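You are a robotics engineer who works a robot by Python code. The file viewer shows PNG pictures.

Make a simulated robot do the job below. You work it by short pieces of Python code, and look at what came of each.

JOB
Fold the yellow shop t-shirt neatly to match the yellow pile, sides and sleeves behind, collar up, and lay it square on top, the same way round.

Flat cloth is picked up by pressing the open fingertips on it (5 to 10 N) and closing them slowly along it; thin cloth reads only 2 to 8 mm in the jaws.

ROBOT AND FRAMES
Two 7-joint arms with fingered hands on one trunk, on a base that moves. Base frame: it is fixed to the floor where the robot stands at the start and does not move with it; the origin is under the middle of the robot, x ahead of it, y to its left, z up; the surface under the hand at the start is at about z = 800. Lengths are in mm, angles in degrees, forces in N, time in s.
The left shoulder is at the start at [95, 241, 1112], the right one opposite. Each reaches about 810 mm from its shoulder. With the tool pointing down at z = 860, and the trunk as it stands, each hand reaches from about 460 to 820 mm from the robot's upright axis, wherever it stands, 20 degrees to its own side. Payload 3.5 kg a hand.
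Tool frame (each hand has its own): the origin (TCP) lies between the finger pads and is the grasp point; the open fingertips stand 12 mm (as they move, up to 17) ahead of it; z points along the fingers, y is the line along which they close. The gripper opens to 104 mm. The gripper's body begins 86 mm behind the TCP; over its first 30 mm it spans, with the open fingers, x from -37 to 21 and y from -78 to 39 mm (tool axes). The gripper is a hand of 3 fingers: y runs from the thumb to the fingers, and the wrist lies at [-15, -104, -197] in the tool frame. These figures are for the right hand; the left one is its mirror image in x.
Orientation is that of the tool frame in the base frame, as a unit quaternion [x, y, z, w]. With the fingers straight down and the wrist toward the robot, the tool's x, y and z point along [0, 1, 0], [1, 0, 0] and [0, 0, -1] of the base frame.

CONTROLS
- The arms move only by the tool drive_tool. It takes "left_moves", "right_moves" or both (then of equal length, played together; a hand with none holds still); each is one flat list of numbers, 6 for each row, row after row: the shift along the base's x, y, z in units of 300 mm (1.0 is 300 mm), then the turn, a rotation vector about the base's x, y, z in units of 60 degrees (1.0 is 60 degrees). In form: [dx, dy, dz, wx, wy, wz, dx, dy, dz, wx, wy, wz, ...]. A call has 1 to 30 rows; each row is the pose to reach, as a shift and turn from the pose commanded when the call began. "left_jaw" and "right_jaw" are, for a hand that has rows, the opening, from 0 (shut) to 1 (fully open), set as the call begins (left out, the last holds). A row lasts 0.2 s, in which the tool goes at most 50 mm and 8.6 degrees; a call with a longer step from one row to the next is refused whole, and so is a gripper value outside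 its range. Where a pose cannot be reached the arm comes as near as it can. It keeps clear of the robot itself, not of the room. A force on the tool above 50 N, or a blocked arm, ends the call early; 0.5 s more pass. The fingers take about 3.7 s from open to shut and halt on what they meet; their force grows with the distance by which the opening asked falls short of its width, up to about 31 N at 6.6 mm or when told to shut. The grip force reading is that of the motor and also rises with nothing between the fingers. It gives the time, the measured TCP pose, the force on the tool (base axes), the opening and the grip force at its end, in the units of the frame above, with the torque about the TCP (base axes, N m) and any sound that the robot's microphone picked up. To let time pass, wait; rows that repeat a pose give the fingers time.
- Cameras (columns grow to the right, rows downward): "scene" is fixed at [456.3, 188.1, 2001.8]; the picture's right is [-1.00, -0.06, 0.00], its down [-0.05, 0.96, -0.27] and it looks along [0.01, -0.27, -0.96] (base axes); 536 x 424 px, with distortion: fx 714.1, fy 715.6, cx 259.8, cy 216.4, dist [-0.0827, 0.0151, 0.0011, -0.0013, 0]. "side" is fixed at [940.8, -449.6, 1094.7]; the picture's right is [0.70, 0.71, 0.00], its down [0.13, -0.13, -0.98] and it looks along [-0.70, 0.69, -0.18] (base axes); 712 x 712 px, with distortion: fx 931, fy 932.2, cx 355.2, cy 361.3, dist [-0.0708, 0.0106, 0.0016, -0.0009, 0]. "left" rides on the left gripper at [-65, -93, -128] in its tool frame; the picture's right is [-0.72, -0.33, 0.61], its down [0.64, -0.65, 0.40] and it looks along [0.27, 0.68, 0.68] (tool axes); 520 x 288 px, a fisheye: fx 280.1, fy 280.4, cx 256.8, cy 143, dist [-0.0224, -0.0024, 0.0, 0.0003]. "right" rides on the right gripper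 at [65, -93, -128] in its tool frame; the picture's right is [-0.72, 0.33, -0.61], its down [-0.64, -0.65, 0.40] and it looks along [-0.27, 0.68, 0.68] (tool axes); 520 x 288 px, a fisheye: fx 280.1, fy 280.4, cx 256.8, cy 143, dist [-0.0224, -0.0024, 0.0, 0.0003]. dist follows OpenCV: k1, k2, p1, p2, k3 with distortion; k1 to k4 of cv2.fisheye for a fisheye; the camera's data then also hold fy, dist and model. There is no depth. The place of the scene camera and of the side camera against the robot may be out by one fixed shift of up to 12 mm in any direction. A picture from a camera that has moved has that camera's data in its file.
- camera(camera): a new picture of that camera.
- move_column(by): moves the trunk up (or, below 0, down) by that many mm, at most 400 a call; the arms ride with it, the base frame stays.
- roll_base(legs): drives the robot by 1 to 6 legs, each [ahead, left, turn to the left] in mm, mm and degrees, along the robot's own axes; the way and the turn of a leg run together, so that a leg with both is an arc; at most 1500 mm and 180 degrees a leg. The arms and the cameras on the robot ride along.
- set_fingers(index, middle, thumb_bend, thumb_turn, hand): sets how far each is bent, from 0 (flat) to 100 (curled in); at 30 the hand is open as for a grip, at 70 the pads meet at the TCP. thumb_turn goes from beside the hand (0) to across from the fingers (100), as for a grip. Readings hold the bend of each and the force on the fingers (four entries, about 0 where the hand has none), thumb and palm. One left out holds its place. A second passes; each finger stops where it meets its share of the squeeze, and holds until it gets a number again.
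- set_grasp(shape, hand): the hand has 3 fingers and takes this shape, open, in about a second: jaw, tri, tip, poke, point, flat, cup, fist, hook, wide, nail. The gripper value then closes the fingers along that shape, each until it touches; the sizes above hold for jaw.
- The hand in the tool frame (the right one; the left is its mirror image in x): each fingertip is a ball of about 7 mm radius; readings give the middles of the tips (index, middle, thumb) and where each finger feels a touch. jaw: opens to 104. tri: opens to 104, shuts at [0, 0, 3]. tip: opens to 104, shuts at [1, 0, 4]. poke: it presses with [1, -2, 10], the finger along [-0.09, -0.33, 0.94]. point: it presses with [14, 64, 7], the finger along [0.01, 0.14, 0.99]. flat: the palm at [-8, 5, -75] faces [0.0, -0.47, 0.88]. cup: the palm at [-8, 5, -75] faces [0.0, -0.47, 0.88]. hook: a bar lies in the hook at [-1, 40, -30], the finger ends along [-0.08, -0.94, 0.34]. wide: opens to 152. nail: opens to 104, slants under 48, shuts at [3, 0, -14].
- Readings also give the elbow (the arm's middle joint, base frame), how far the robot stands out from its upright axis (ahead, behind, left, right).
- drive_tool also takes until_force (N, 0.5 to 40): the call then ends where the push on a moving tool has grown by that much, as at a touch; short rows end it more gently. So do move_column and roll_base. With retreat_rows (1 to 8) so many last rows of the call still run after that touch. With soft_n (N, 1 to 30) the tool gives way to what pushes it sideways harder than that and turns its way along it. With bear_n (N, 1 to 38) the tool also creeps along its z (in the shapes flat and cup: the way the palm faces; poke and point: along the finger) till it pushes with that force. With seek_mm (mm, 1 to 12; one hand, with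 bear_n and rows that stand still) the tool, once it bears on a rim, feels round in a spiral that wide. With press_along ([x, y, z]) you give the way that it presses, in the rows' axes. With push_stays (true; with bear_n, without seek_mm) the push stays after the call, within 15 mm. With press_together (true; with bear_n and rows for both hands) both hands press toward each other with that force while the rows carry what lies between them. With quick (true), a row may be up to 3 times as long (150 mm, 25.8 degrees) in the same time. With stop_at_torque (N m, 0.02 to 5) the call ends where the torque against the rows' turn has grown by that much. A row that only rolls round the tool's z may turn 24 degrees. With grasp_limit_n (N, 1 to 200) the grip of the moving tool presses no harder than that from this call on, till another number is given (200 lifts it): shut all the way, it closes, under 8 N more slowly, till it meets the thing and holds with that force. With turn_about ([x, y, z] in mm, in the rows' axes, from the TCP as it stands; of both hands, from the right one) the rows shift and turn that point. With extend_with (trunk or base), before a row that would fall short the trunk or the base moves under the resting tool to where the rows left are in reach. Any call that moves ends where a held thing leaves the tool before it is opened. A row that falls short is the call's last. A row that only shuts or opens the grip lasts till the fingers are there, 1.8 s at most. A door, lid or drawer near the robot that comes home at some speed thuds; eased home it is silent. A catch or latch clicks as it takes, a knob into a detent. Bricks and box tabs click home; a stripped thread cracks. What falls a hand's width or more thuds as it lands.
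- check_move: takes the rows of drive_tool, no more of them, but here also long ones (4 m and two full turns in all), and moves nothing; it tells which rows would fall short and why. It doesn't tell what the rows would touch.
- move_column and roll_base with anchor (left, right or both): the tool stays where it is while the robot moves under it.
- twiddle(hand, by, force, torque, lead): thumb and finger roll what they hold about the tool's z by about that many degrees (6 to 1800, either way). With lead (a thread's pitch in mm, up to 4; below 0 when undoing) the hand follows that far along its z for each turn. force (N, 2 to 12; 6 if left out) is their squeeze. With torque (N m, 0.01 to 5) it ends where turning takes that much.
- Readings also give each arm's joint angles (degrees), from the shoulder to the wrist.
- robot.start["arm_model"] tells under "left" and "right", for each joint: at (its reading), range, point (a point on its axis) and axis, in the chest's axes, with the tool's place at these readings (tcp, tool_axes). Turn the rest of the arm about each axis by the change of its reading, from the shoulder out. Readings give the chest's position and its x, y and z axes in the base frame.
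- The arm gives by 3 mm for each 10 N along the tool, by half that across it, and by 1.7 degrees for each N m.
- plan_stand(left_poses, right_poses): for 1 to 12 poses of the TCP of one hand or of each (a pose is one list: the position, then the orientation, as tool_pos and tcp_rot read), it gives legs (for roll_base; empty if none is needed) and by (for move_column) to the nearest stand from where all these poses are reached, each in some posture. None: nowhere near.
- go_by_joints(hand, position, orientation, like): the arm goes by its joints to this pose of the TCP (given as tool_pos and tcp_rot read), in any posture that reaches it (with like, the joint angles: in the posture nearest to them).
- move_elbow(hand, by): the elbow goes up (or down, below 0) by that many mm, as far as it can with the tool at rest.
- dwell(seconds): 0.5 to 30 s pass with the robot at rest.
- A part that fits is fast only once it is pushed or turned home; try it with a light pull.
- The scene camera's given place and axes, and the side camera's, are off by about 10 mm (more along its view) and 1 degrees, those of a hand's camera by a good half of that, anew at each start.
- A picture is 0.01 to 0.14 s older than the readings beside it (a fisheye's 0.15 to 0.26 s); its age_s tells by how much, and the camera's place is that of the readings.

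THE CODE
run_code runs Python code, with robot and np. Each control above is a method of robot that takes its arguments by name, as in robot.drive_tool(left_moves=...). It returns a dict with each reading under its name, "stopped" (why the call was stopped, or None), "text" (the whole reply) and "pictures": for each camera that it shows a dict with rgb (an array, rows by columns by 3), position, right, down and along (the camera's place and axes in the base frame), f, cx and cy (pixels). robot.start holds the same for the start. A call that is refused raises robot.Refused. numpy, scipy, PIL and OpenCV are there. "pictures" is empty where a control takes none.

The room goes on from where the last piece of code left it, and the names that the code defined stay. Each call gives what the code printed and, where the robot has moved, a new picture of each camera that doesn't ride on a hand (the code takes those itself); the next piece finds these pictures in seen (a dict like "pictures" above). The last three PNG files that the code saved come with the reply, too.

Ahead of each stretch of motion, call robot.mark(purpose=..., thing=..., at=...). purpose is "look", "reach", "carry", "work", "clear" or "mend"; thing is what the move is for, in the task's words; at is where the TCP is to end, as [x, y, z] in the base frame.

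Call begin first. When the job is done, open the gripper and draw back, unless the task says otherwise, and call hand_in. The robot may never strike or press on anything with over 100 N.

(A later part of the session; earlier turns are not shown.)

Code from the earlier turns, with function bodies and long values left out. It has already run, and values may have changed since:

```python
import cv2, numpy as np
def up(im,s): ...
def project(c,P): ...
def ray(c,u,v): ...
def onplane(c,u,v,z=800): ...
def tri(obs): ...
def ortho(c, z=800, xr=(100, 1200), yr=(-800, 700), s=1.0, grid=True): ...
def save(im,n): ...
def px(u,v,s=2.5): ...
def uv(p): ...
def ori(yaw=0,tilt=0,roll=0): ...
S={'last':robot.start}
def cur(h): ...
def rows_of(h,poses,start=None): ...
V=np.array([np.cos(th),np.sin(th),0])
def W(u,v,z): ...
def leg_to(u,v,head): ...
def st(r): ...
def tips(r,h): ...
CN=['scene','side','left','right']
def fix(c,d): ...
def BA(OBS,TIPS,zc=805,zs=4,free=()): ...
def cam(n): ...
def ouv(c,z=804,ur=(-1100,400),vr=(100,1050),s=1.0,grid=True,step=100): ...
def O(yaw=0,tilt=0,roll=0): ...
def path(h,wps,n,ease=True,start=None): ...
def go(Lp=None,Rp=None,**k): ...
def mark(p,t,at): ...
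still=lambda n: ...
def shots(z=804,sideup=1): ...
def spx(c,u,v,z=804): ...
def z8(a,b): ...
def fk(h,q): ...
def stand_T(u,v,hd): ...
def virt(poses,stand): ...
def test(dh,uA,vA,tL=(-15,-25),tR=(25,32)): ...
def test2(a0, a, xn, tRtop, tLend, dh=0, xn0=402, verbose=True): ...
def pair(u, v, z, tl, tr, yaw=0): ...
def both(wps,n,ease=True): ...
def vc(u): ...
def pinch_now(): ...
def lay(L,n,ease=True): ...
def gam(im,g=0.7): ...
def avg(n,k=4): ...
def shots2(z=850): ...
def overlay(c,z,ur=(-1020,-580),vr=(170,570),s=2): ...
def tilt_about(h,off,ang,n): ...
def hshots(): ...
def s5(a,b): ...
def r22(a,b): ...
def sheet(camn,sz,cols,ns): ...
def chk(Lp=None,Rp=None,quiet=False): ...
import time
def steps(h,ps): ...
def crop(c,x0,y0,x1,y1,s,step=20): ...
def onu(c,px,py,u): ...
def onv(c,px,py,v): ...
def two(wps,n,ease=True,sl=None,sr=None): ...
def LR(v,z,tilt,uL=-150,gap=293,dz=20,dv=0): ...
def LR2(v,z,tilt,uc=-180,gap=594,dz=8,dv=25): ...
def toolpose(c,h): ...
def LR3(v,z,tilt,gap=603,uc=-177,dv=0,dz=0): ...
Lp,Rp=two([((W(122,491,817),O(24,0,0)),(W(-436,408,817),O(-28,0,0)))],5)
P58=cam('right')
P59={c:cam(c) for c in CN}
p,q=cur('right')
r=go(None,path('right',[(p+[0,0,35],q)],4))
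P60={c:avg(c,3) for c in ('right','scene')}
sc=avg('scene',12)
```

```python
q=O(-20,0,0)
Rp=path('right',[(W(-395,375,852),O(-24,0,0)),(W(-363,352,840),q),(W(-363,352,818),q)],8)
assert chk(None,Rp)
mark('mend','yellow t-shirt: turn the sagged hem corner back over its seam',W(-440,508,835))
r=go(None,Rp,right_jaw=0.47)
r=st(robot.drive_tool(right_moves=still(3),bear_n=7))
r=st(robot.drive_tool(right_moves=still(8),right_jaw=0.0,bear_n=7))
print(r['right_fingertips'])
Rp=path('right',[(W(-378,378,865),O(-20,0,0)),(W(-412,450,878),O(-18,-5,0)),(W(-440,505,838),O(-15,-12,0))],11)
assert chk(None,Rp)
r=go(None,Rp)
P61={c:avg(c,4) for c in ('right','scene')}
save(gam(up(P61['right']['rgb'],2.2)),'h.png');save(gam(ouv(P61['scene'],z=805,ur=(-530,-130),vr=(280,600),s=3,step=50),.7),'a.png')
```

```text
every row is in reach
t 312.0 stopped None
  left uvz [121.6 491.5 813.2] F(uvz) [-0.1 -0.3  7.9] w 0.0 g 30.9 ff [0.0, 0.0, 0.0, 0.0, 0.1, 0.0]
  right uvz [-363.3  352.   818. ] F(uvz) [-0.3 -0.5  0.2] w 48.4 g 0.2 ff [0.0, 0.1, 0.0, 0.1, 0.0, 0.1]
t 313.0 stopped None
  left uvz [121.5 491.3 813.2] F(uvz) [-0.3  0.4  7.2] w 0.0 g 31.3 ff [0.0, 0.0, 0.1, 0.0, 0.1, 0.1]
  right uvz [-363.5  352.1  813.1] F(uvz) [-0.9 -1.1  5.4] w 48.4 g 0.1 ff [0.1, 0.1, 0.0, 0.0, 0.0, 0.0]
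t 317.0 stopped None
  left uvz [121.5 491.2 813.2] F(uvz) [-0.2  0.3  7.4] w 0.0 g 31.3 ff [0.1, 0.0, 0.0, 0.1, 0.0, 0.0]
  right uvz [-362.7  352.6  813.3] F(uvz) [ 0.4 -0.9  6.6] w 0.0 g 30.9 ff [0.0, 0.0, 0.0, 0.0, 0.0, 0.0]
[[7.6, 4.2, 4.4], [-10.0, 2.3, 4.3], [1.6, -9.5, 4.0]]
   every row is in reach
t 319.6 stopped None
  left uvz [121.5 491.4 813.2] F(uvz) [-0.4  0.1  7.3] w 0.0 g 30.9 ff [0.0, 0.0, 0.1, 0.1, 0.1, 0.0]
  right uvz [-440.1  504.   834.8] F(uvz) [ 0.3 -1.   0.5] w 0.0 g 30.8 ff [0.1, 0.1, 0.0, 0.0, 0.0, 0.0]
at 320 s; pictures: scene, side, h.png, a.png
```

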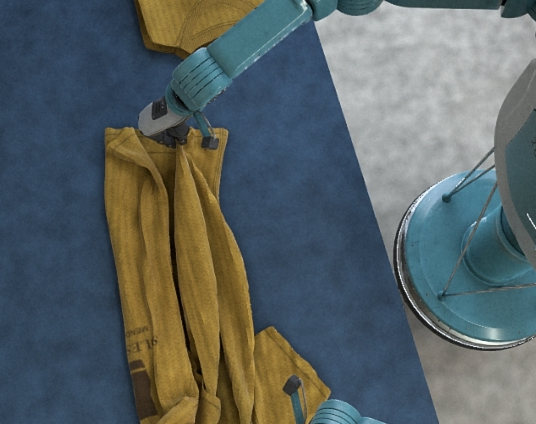

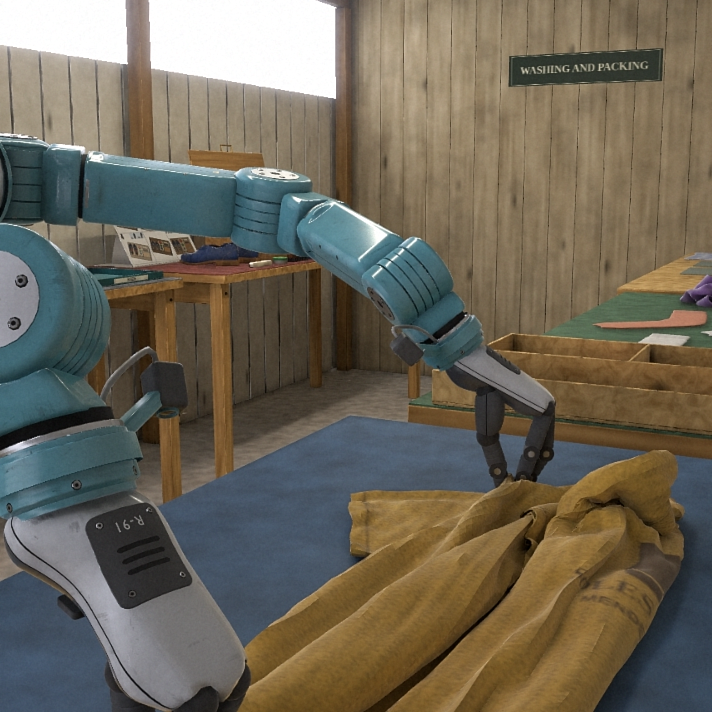

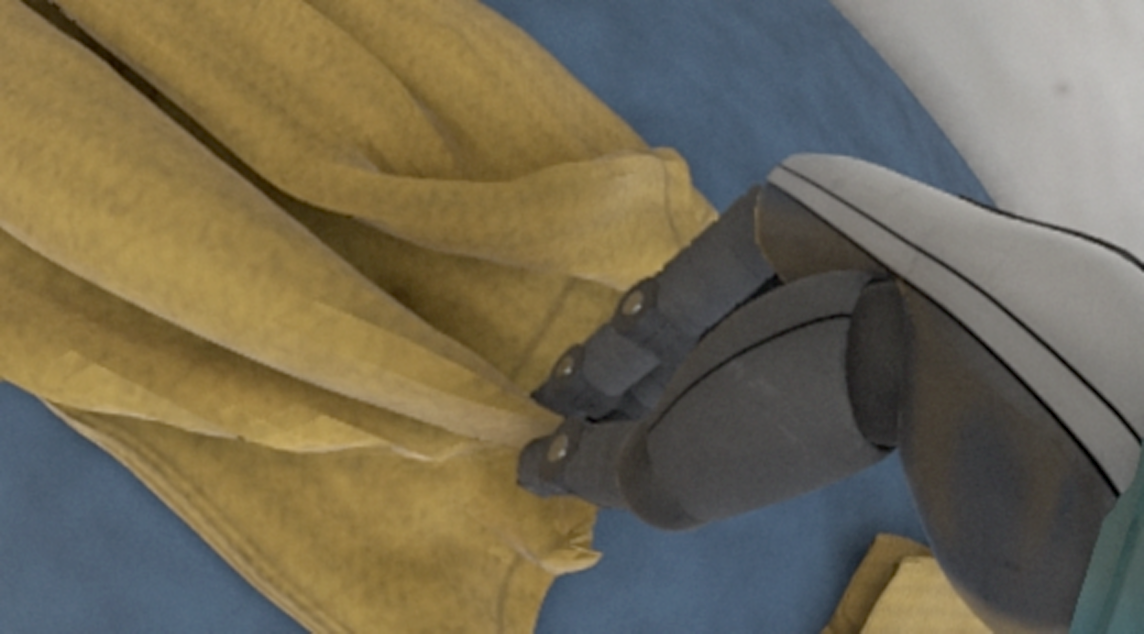

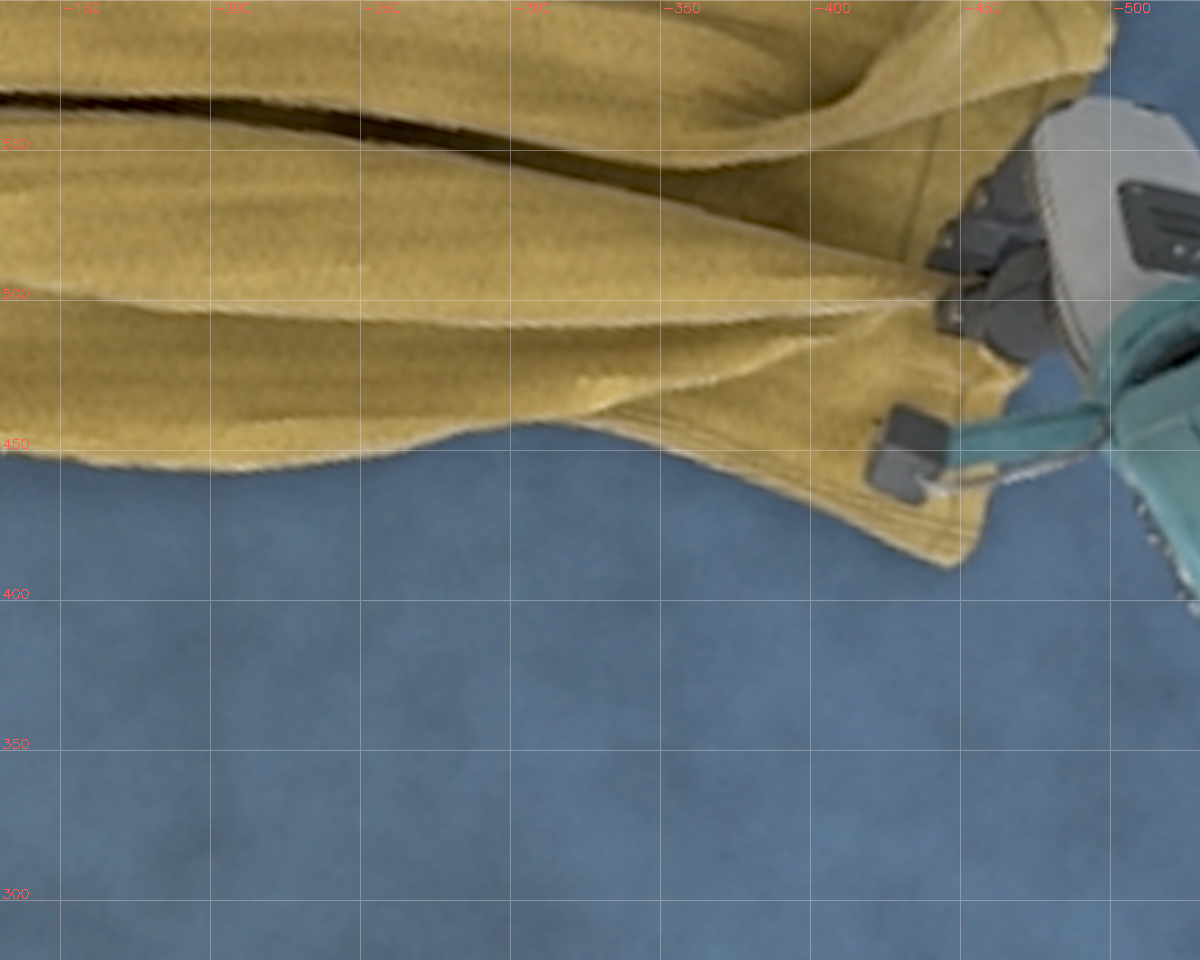

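```python
p,q=cur('right')
Rp=[(p,q)]*3+path('right',[(p+[0,0,35]+5*V,O(-16,-8,0)),(W(-428,450,868),O(-20,0,0)),(W(-425,436,845),O(-20,0,0))],8)
assert chk(None,Rp)
mark('reach','yellow t-shirt: far hem corner at its seam',W(-425,436,813))
r=go(None,Rp,right_jaw=0.47)
P62={c:avg(c,3) for c in ('right','scene')}
save(gam(up(P62['right']['rgb'],2.2)),'h.png');save(gam(ouv(P62['right'],z=804,ur=(-520,-320),vr=(370,560),s=4,step=50),.7),'a.png')
```

```text
every row is in reach
t 323.4 stopped None
  left uvz [121.5 491.4 813.2] F(uvz) [-0.1 -0.3  8.2] w 0.0 g 30.6 ff [0.1, 0.0, 0.1, 0.0, 0.1, 0.0]
  right uvz [-425.6  436.   844.3] F(uvz) [ 0.6 -0.4  0.4] w 49.3 g 0.0 ff [0.0, 0.0, 0.0, 0.1, 0.0, 0.0]
at 323 s; pictures: scene, side, h.png, a.png
```

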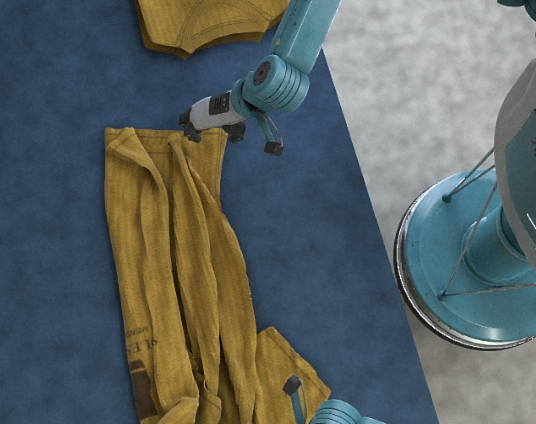

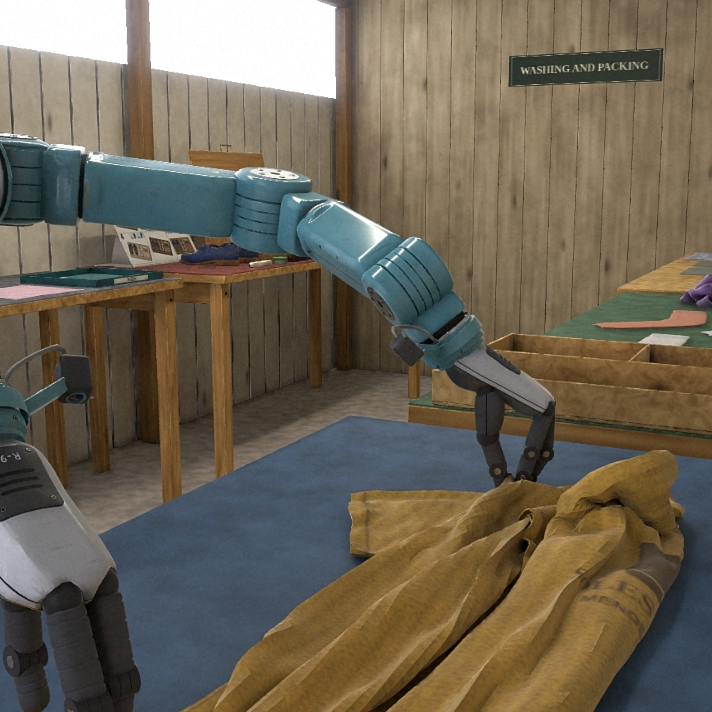

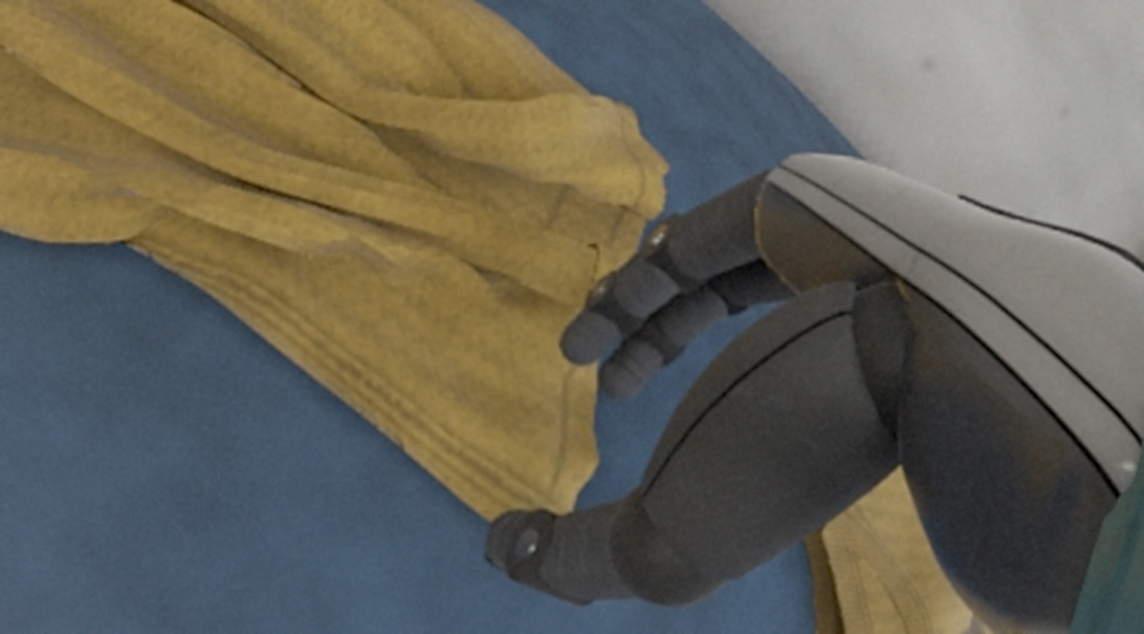

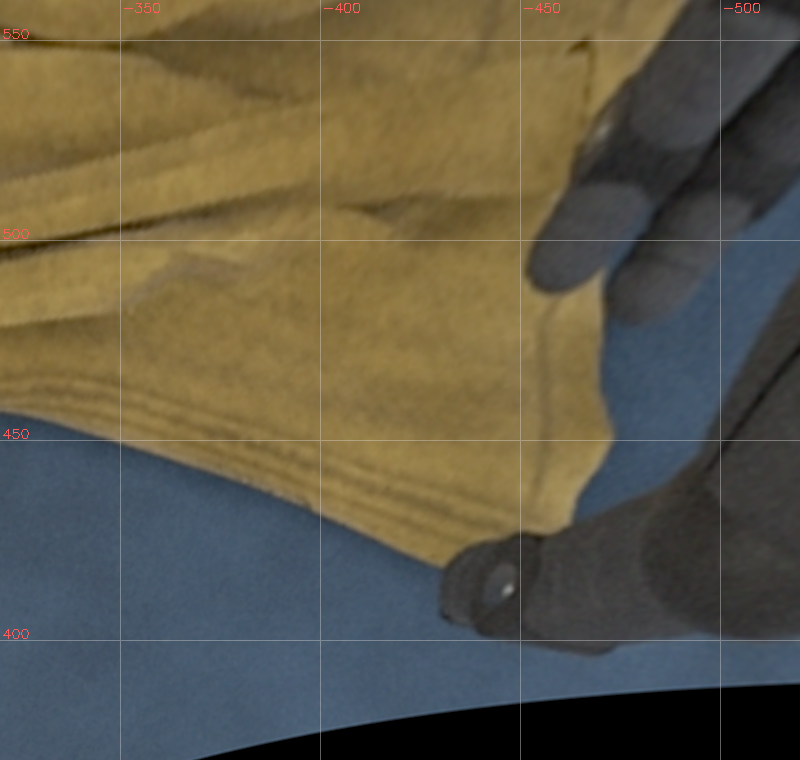

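```python
r=go(None,path('right',[(W(-427,435,818),O(-20,0,0))],3))
r=st(robot.drive_tool(right_moves=still(3),bear_n=7))
r=st(robot.drive_tool(right_moves=still(8),right_jaw=0.0,bear_n=7))
print(r['right_fingertips'])
Lp,Rp=two([((W(122,492,900),O(18,4,0)),(W(-440,450,905),O(-14,4,0))),((W(120,490,1050),O(8,12,-4)),(W(-462,480,1065),O(-6,12,4)))],9)
assert chk(Lp,Rp)
mark('mend','yellow t-shirt: hang it open and lay it face up',W(117,600,870))
r=go(Lp,Rp)
P63={c:avg(c,2) for c in CN}
save(gam(np.vstack([up(P63['left']['rgb'],2),up(P63['right']['rgb'],2)])),'h.png')
```

```text
t 324.4 stopped None
  left uvz [121.5 491.4 813.2] F(uvz) [-0.2 -0.1  7.6] w 0.0 g 30.6 ff [0.1, 0.1, 0.1, 0.0, 0.0, 0.0]
  right uvz [-426.8  435.2  817.6] F(uvz) [-0.1 -0.7  0.2] w 49.3 g 0.1 ff [0.1, 0.0, 0.0, 0.0, 0.0, 0.0]
t 325.4 stopped None
  left uvz [121.5 491.2 813.2] F(uvz) [-0.6  0.8  7.2] w 0.0 g 31.0 ff [0.0, 0.1, 0.1, 0.0, 0.0, 0.0]
  right uvz [-426.8  435.5  814.2] F(uvz) [ 0.7 -1.2  7.2] w 49.1 g 0.0 ff [0.1, 0.0, 0.0, 0.0, 0.0, 0.0]
t 329.7 stopped None
  left uvz [121.5 491.2 813.2] F(uvz) [-0.2  0.5  7.2] w 0.0 g 31.5 ff [0.0, 0.0, 0.1, 0.0, 0.0, 0.1]
  right uvz [-426.4  435.8  814.6] F(uvz) [0.4 0.7 6.4] w 0.0 g 30.9 ff [0.1, 0.1, 0.0, 0.1, 0.0, 0.0]
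[[5.6, 6.8, 3.2], [-12.3, 2.7, 4.9], [0.7, -9.7, 2.9]]
   every row is in reach
t 332.1 stopped None
  left uvz [ 120.2  489.4 1046.1] F(uvz) [-0.1  0.6 -1. ] w 0.0 g 31.0 ff [0.1, 0.0, 0.0, 0.0, 0.1, 0.0]
  right uvz [-462.7  479.5 1060.8] F(uvz) [ 1.4  0.  -1.6] w 0.0 g 31.1 ff [0.1, 0.0, 0.0, 0.1, 0.0, 0.0]
at 333 s; pictures: scene, side, h.png
```

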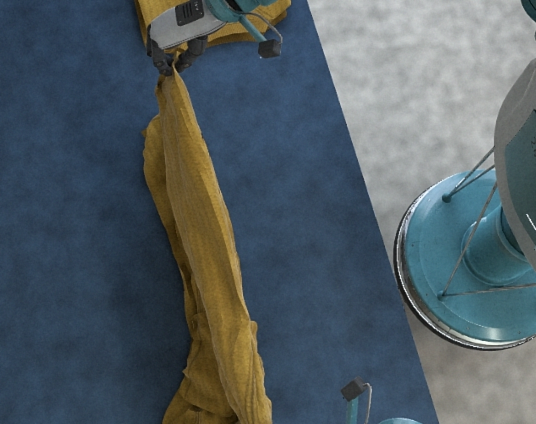

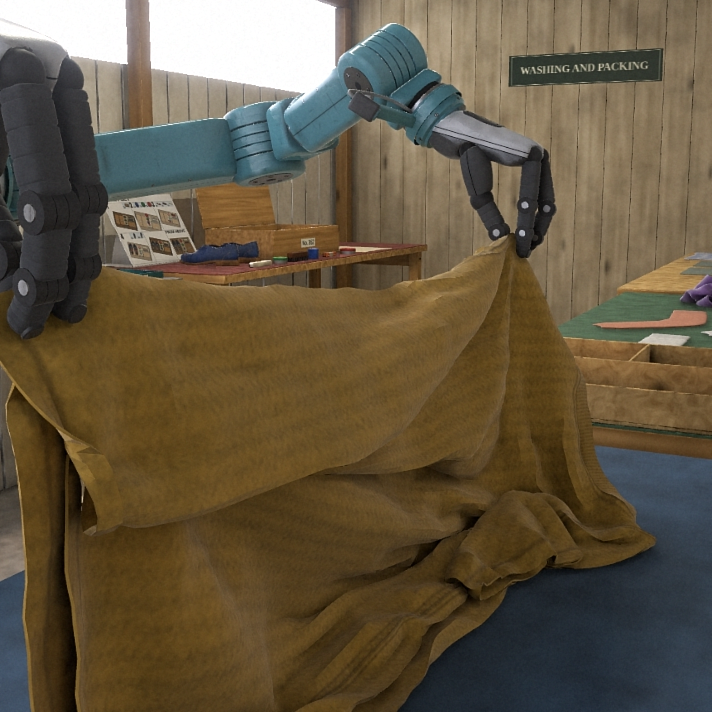

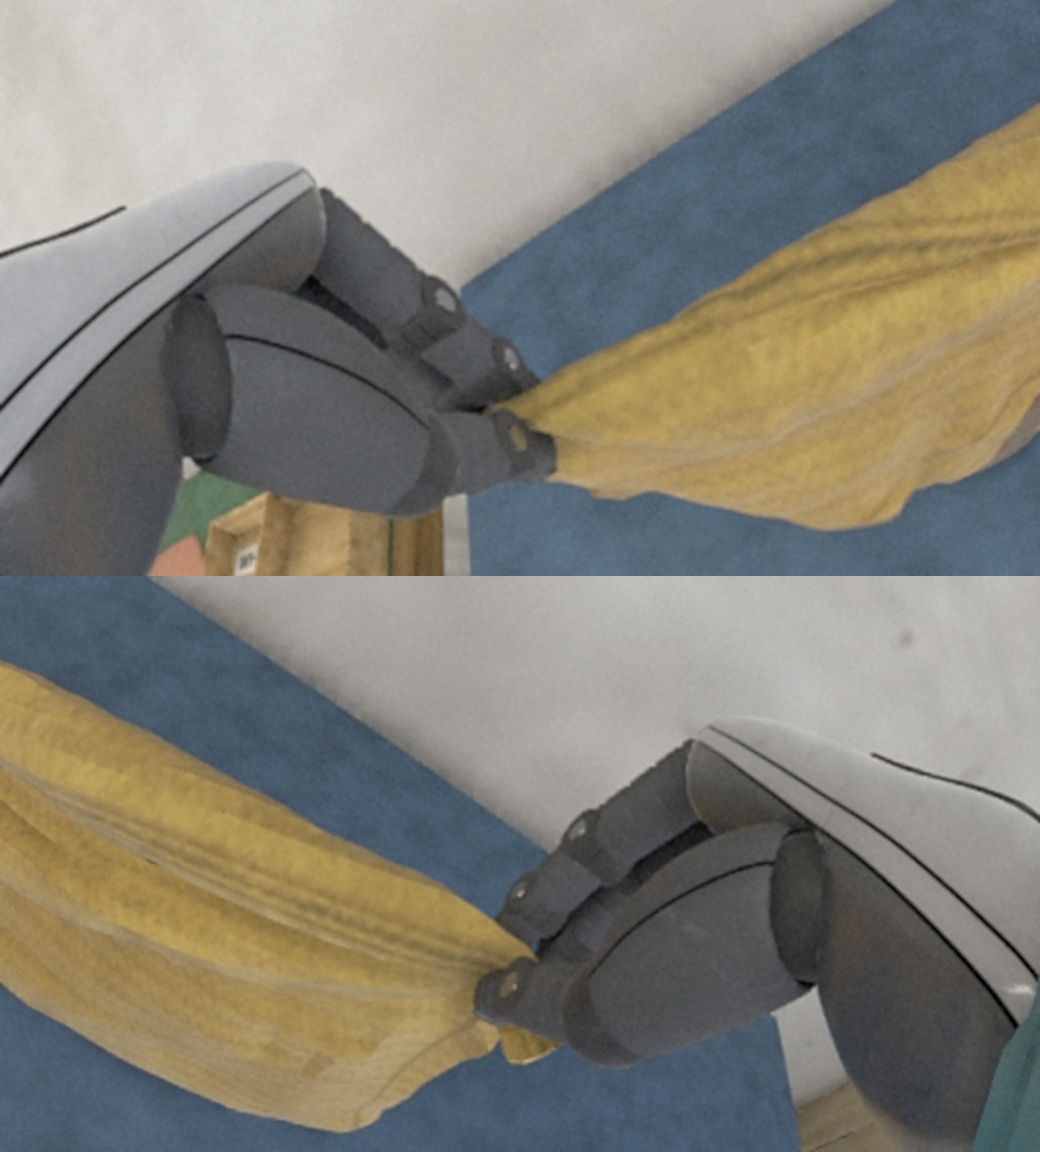

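```python
mark('mend','yellow t-shirt: hang it from the shoulder so the hem pleat drops out',W(-120,430,1595))
r=st(robot.move_column(by=220))
print(r['text'].split('trunk travel')[1][:300])
for zl,vl,tl in ((1600,430,30),(1580,430,35),(1600,400,35)):
    Lp,Rp=two([((W(10,460,1450),O(0,20,-10)),(W(-450,460,1130),O(0,5,25))),((W(-120,vl,zl),O(0,tl,-15)),(W(-270,vl,zl-560),O(0,0,55)))],16)
    print(zl,vl,tl,steps('left',Lp),steps('right',Rp),[int(np.linalg.norm(a[0]-b[0])) for a,b in zip(Lp,Rp)]);chk(Lp,Rp)
```

```text
t 336.5 stopped None
  left uvz [ 120.3  489.8 1264.9] F(uvz) [-0.9  1.5 -1.1] w 0.0 g 30.6 ff [0.0, 0.0, 0.2, 0.0, 0.0, 0.0]
  right uvz [-462.5  479.8 1279.8] F(uvz) [ 1.2 -0.1 -1.6] w 0.0 g 31.8 ff [0.0, 0.0, 0.0, 0.0, 0.0, 0.1]
 left (down, up): [-429.0, 325.0]
robot x, y, heading: [-127.7, -235.4, 17.7]
stands out: [720.0, 240.0, 470.0, 460.0]
chest position: [-111.6, -228.2, 1334.9]
chest axes: [[0.9514, 0.3041, -0.0479], [-0.3045, 0.9525, 0.0], [0.0456, 0.0146, 0.9989]]
1600 430 30 (np.float64(32.3), np.float64(1.9)) (np.float64(28.1), np.float64(4.2)) [576, 568, 562, 558, 556, 558, 561, 564, 564, 564, 563, 564, 567, 571, 575, 579]
   every row is in reach
1580 430 35 (np.float64(31.0), np.float64(2.6)) (np.float64(28.6), np.float64(4.3)) [576, 569, 564, 560, 559, 560, 563, 566, 566, 565, 565, 565, 567, 571, 575, 579]
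   every row is in reach
1600 400 35 (np.float64(32.7), np.float64(2.5)) (np.float64(28.6), np.float64(4.3)) [575, 568, 562, 558, 557, 558, 561, 564, 564, 564, 564, 565, 568, 571, 575, 579]
   every row is in reach
at 337 s; pictures: scene, side
```

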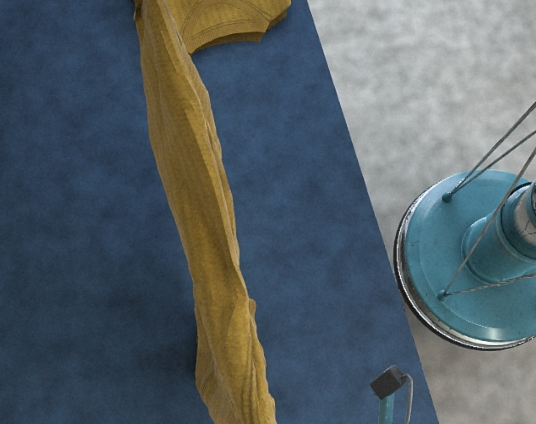

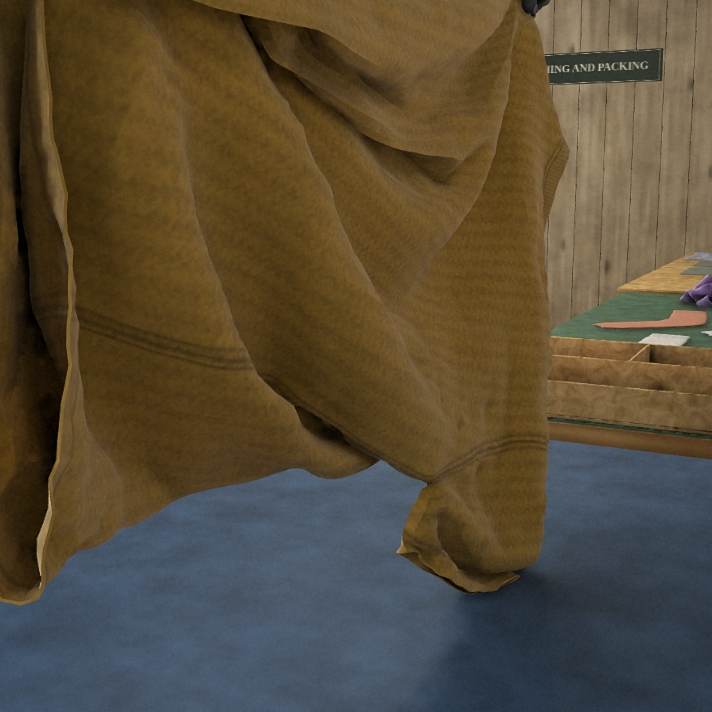

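```python
Lp,Rp=two([((W(10,460,1450),O(0,20,-10)),(W(-450,460,1130),O(0,5,25))),((W(-130,430,1600),O(0,30,-15)),(W(-260,430,1020),O(0,0,50)))],18)
print([int(np.linalg.norm(a[0]-b[0])) for a,b in zip(Lp,Rp)])
assert chk(Lp,Rp)
r=go(Lp,Rp)
P64={c:cam(c) for c in ('side','right')}
r=st(robot.drive_tool(right_moves=still(6),right_jaw=0.8))
time.sleep(1.5)
P65={c:avg(c,2) for c in ('side','right')}
save(np.hstack([gam(P64['side']['rgb']),gam(P65['side']['rgb'])]),'a.png')
save(gam(np.vstack([up(P64['right']['rgb'],2),up(P65['right']['rgb'],2)])),'h.png')
```

```text
[576, 570, 564, 560, 557, 558, 560, 563, 566, 567, 567, 568, 570, 573, 578, 583, 589, 594]
   every row is in reach
t 341.7 stopped None
  left uvz [-129.7  429.9 1600. ] F(uvz) [ 0.4  1.4 -3.5] w 0.0 g 30.5 ff [0.1, 0.0, 0.0, 0.0, 0.1, 0.1]
  right uvz [-259.6  429.8 1020.9] F(uvz) [1.9 0.5 1.6] w 0.0 g 31.2 ff [0.1, 0.1, 0.0, 0.1, 0.1, 0.0]
t 344.7 stopped None
  left uvz [-129.7  429.8 1600.4] F(uvz) [ 0.8  1.6 -1.8] w 0.0 g 31.4 ff [0.0, 0.0, 0.0, 0.1, 0.0, 0.1]
  right uvz [-259.5  428.9 1022. ] F(uvz) [2.3 0.7 0.4] w 84.1 g 0.0 ff [0.0, 0.0, 0.0, 0.0, 0.0, 0.0]
at 346 s; pictures: scene, side, a.png, h.png
```

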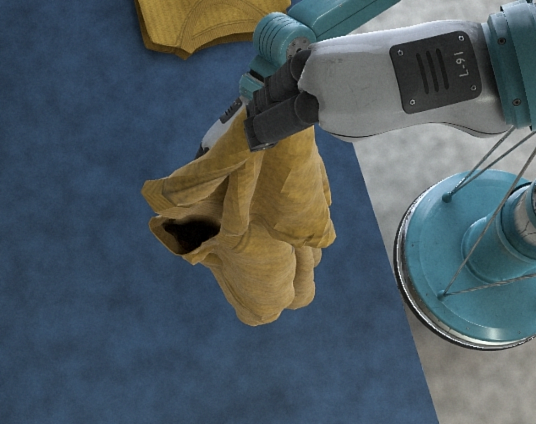

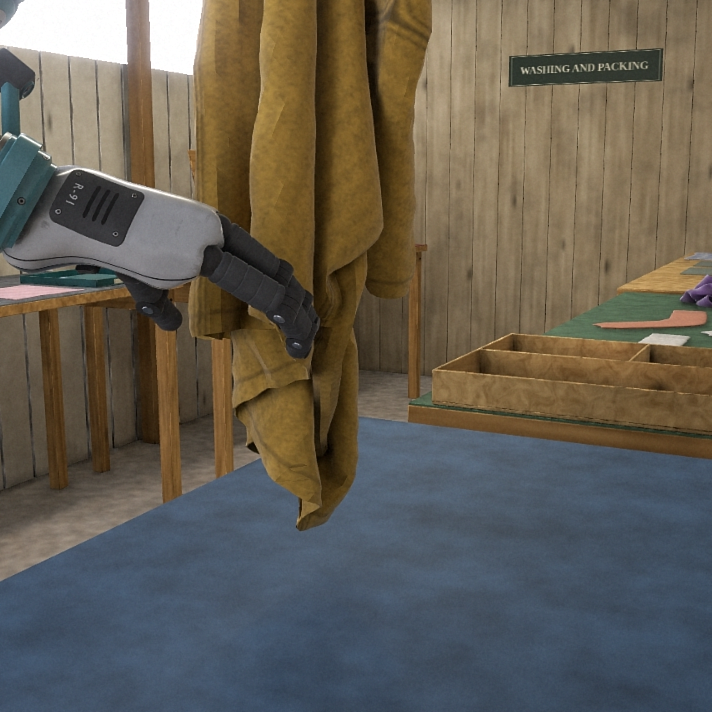

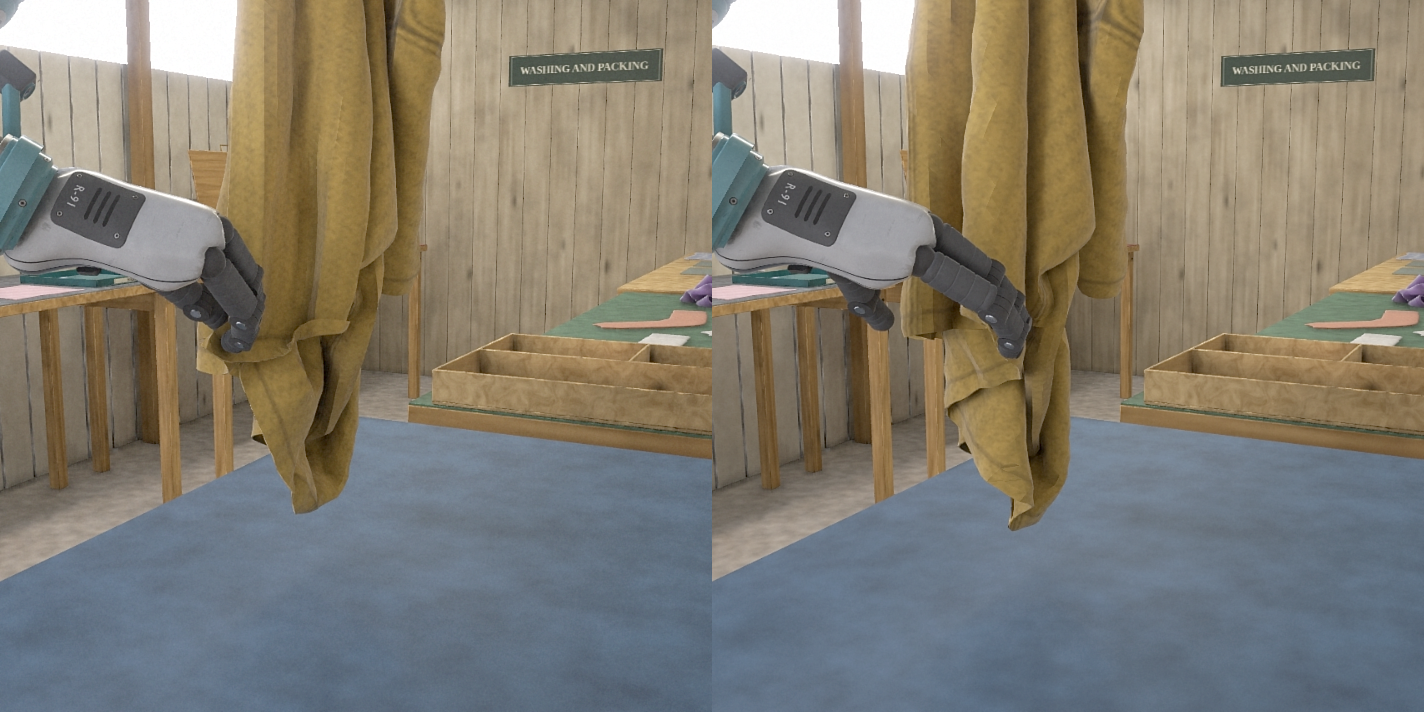

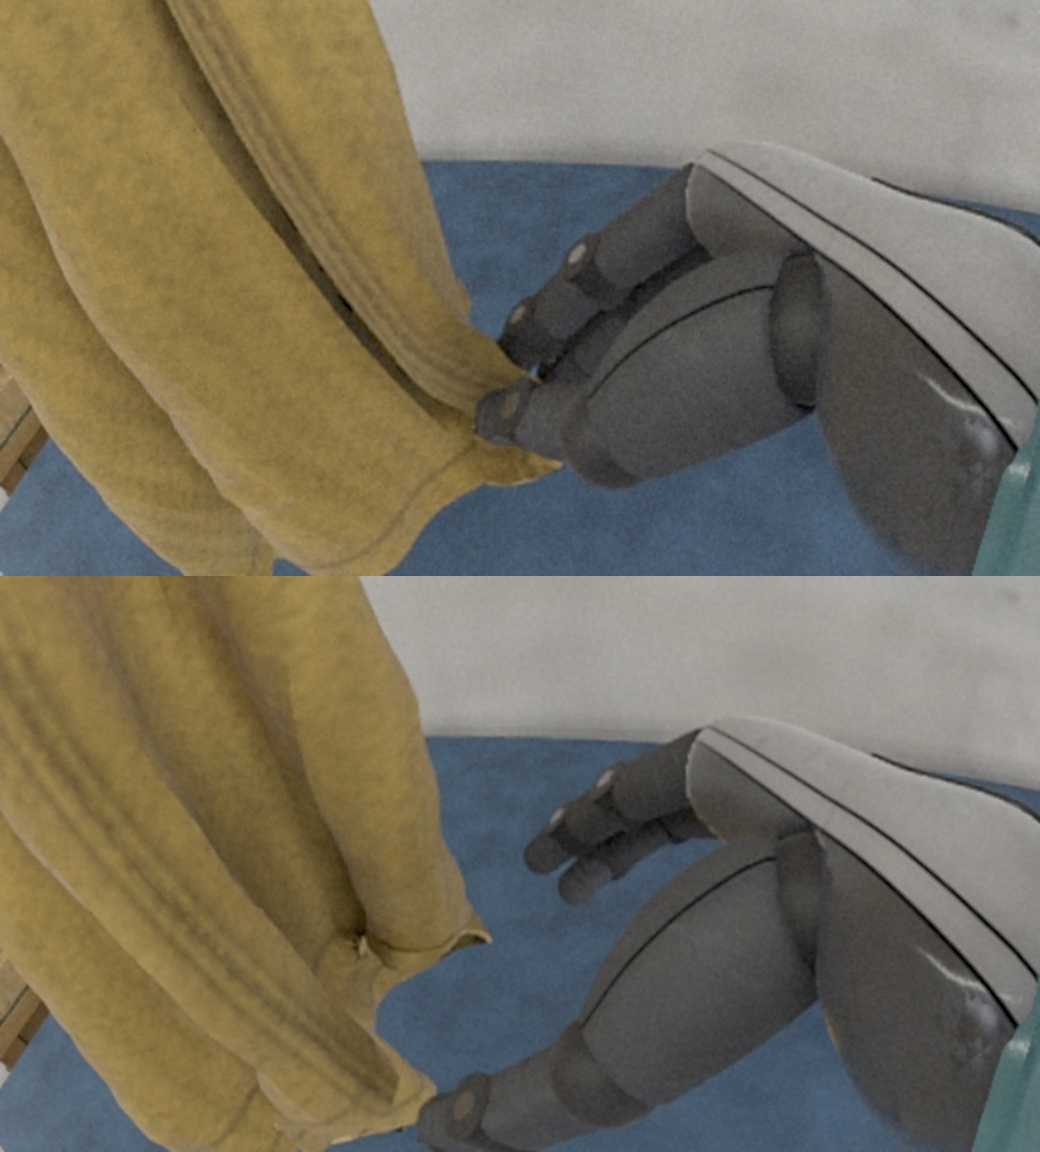

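```python
time.sleep(2.5)
P66={c:avg(c,4) for c in ('side','right')}
save(crop(P66['side'],140,180,400,540,3.2,20),'a.png');save(crop(P66['right'],40,100,300,288,5),'b.png')
```

```text
at 346 s; pictures: a.png, b.png
```

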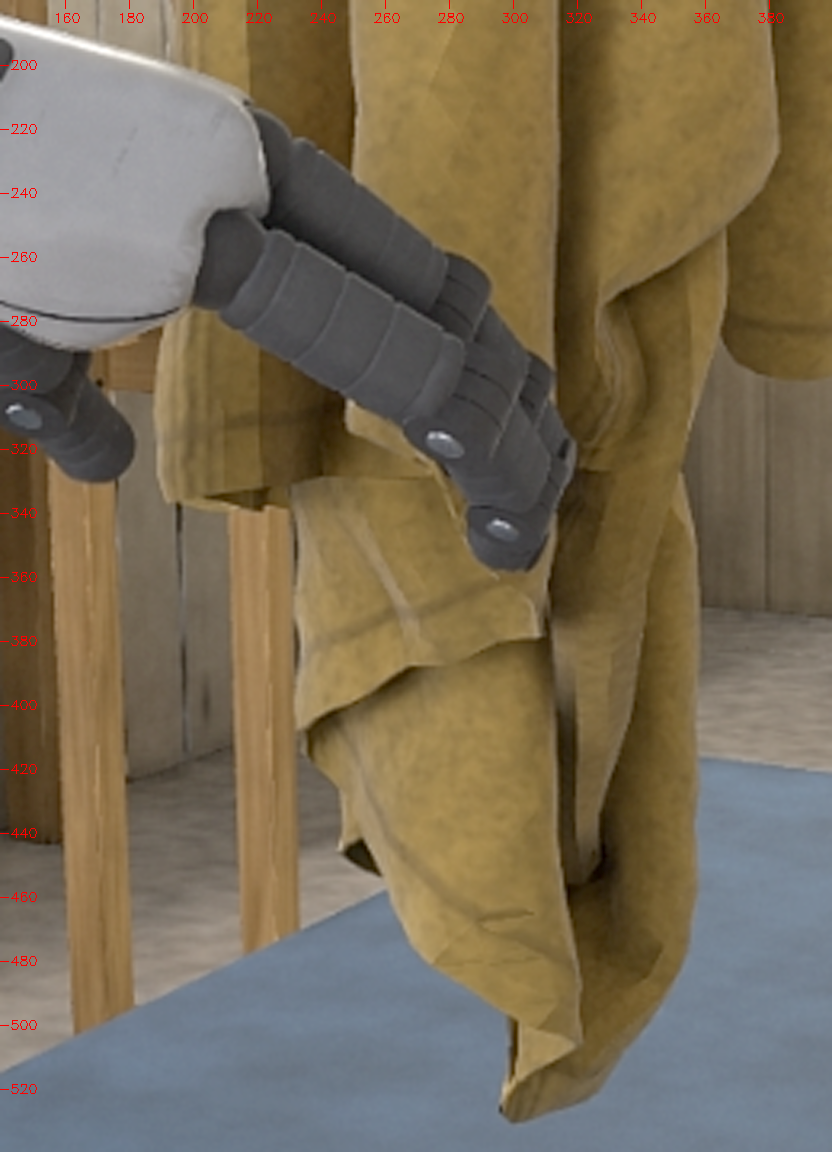

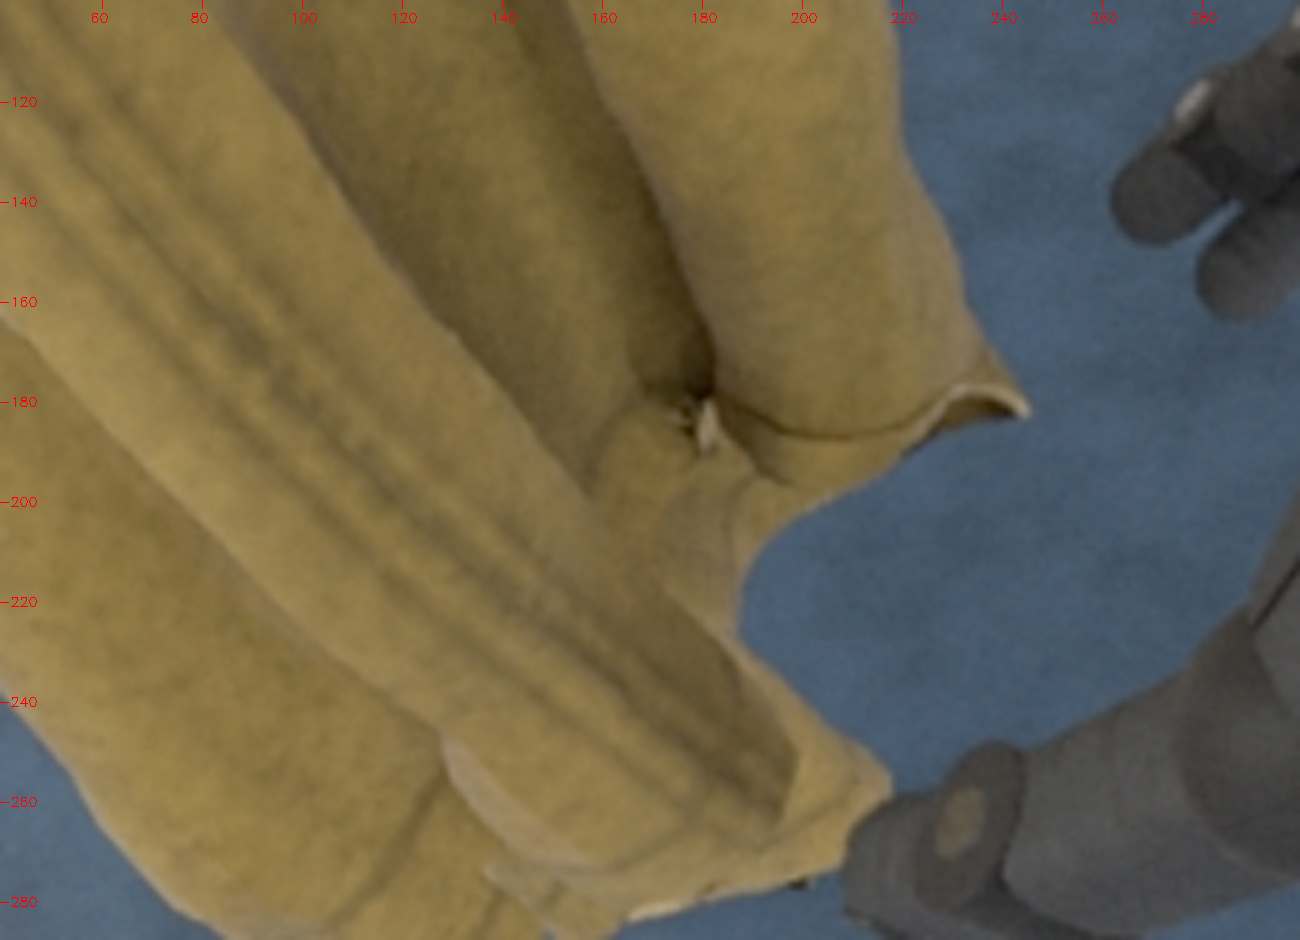

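```python
P67={n:avg(n,4) for n in ('scene','side','left','right')}
st(S['last'])
save(crop(P67['right'],0,0,520,288,2.4,step=20),'a.png')
save(crop(P67['side'],60,0,400,440,2.5,step=20),'b.png')
save(gam(up(P67['scene']['rgb'],2)),'c.png')
for n in P67: print(n,uv(P67[n]['position']),uv(P67[n]['along']*100))
print(S['last']['text'])
```

```text
t 344.7 stopped None
  left uvz [-129.7  429.8 1600.4] F(uvz) [ 0.8  1.6 -1.8] w 0.0 g 31.4 ff [0.0, 0.0, 0.0, 0.1, 0.0, 0.1]
  right uvz [-259.5  428.9 1022. ] F(uvz) [2.3 0.7 0.4] w 84.1 g 0.0 ff [0.0, 0.0, 0.0, 0.0, 0.0, 0.0]
scene [  42.1  482.8 2015.7] [-25.4  -7.  -96.5]
side [-730.5  754.9 1101.4] [ 87.7 -44.4 -18.4]
left [-176.9  303.4 1676.1] [ 19.6  93.2 -30.5]
right [-314.6  338.  1150.4] [ 34.6  68.4 -64.2]
t: 344.7
left_tool_pos: [448.8, 11.0, 1600.4]
left_tcp_rot: [0.537, 0.794, 0.136, 0.251]
left_wrist_force: [1.3, 1.3, -1.8]
left_mean force: [1.18, 1.18, -2.08]
left_wrist_torque: [-0.09, 0.09, -0.24]
left_grip_width: 0.0
left_grasp_force: 31.4
left_shape: jaw
left_bend: [68.0, 71.0, 70.0, 100.0]
left_finger forces: [0.0, 0.0, 0.0, 0.1, 0.0, 0.1]
left_fingertips: [[-7.1, 3.9, 5.4], [11.0, 2.7, 5.3], [0.1, -9.5, 3.1]]
left_joint angles: [122.7, -0.8, -46.0, 39.6, 39.4, -80.7, 41.1]
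left_elbow: [80.0, 60.0, 1502.0]
right_tool_pos: [488.5, -112.6, 1022.0]
right_tcp_rot: [0.532, 0.734, 0.249, -0.342]
right_wrist_force: [-0.1, 2.4, 0.4]
right_mean force: [-0.08, 2.09, 1.02]
right_wrist_torque: [-0.26, -0.01, -0.19]
right_grip_width: 84.1
right_grasp_force: 0.0
right_shape: jaw
right_bend: [38.0, 38.0, 37.0, 99.0]
right_finger forces: [0.0, 0.0, 0.0, 0.0, 0.0, 0.0]
right_fingertips: [[6.2, 48.7, 4.2], [-10.2, 49.6, 3.6], [0.7, -50.0, 2.9]]
right_joint angles: [46.9, 19.4, -38.3, 64.0, 69.7, -41.1, 25.8]
right_elbow: [214.0, -464.0, 1142.0]
right joints allow a turn about the tool's z of: [80.0, -40.0]
trunk travel left (down, up): [-429.0, 325.0]
robot x, y, heading: [-127.7, -235.4, 17.7]
stands out: [700.0, 240.0, 300.0, 400.0]
chest position: [-112.0, -228.3, 1335.3]
chest axes: [[0.9514, 0.3041, -0.0475], [-0.3045, 0.9525, 0.0], [0.0453, 0.0145, 0.9989]]
at 346 s; pictures: a.png, b.png, c.png
```

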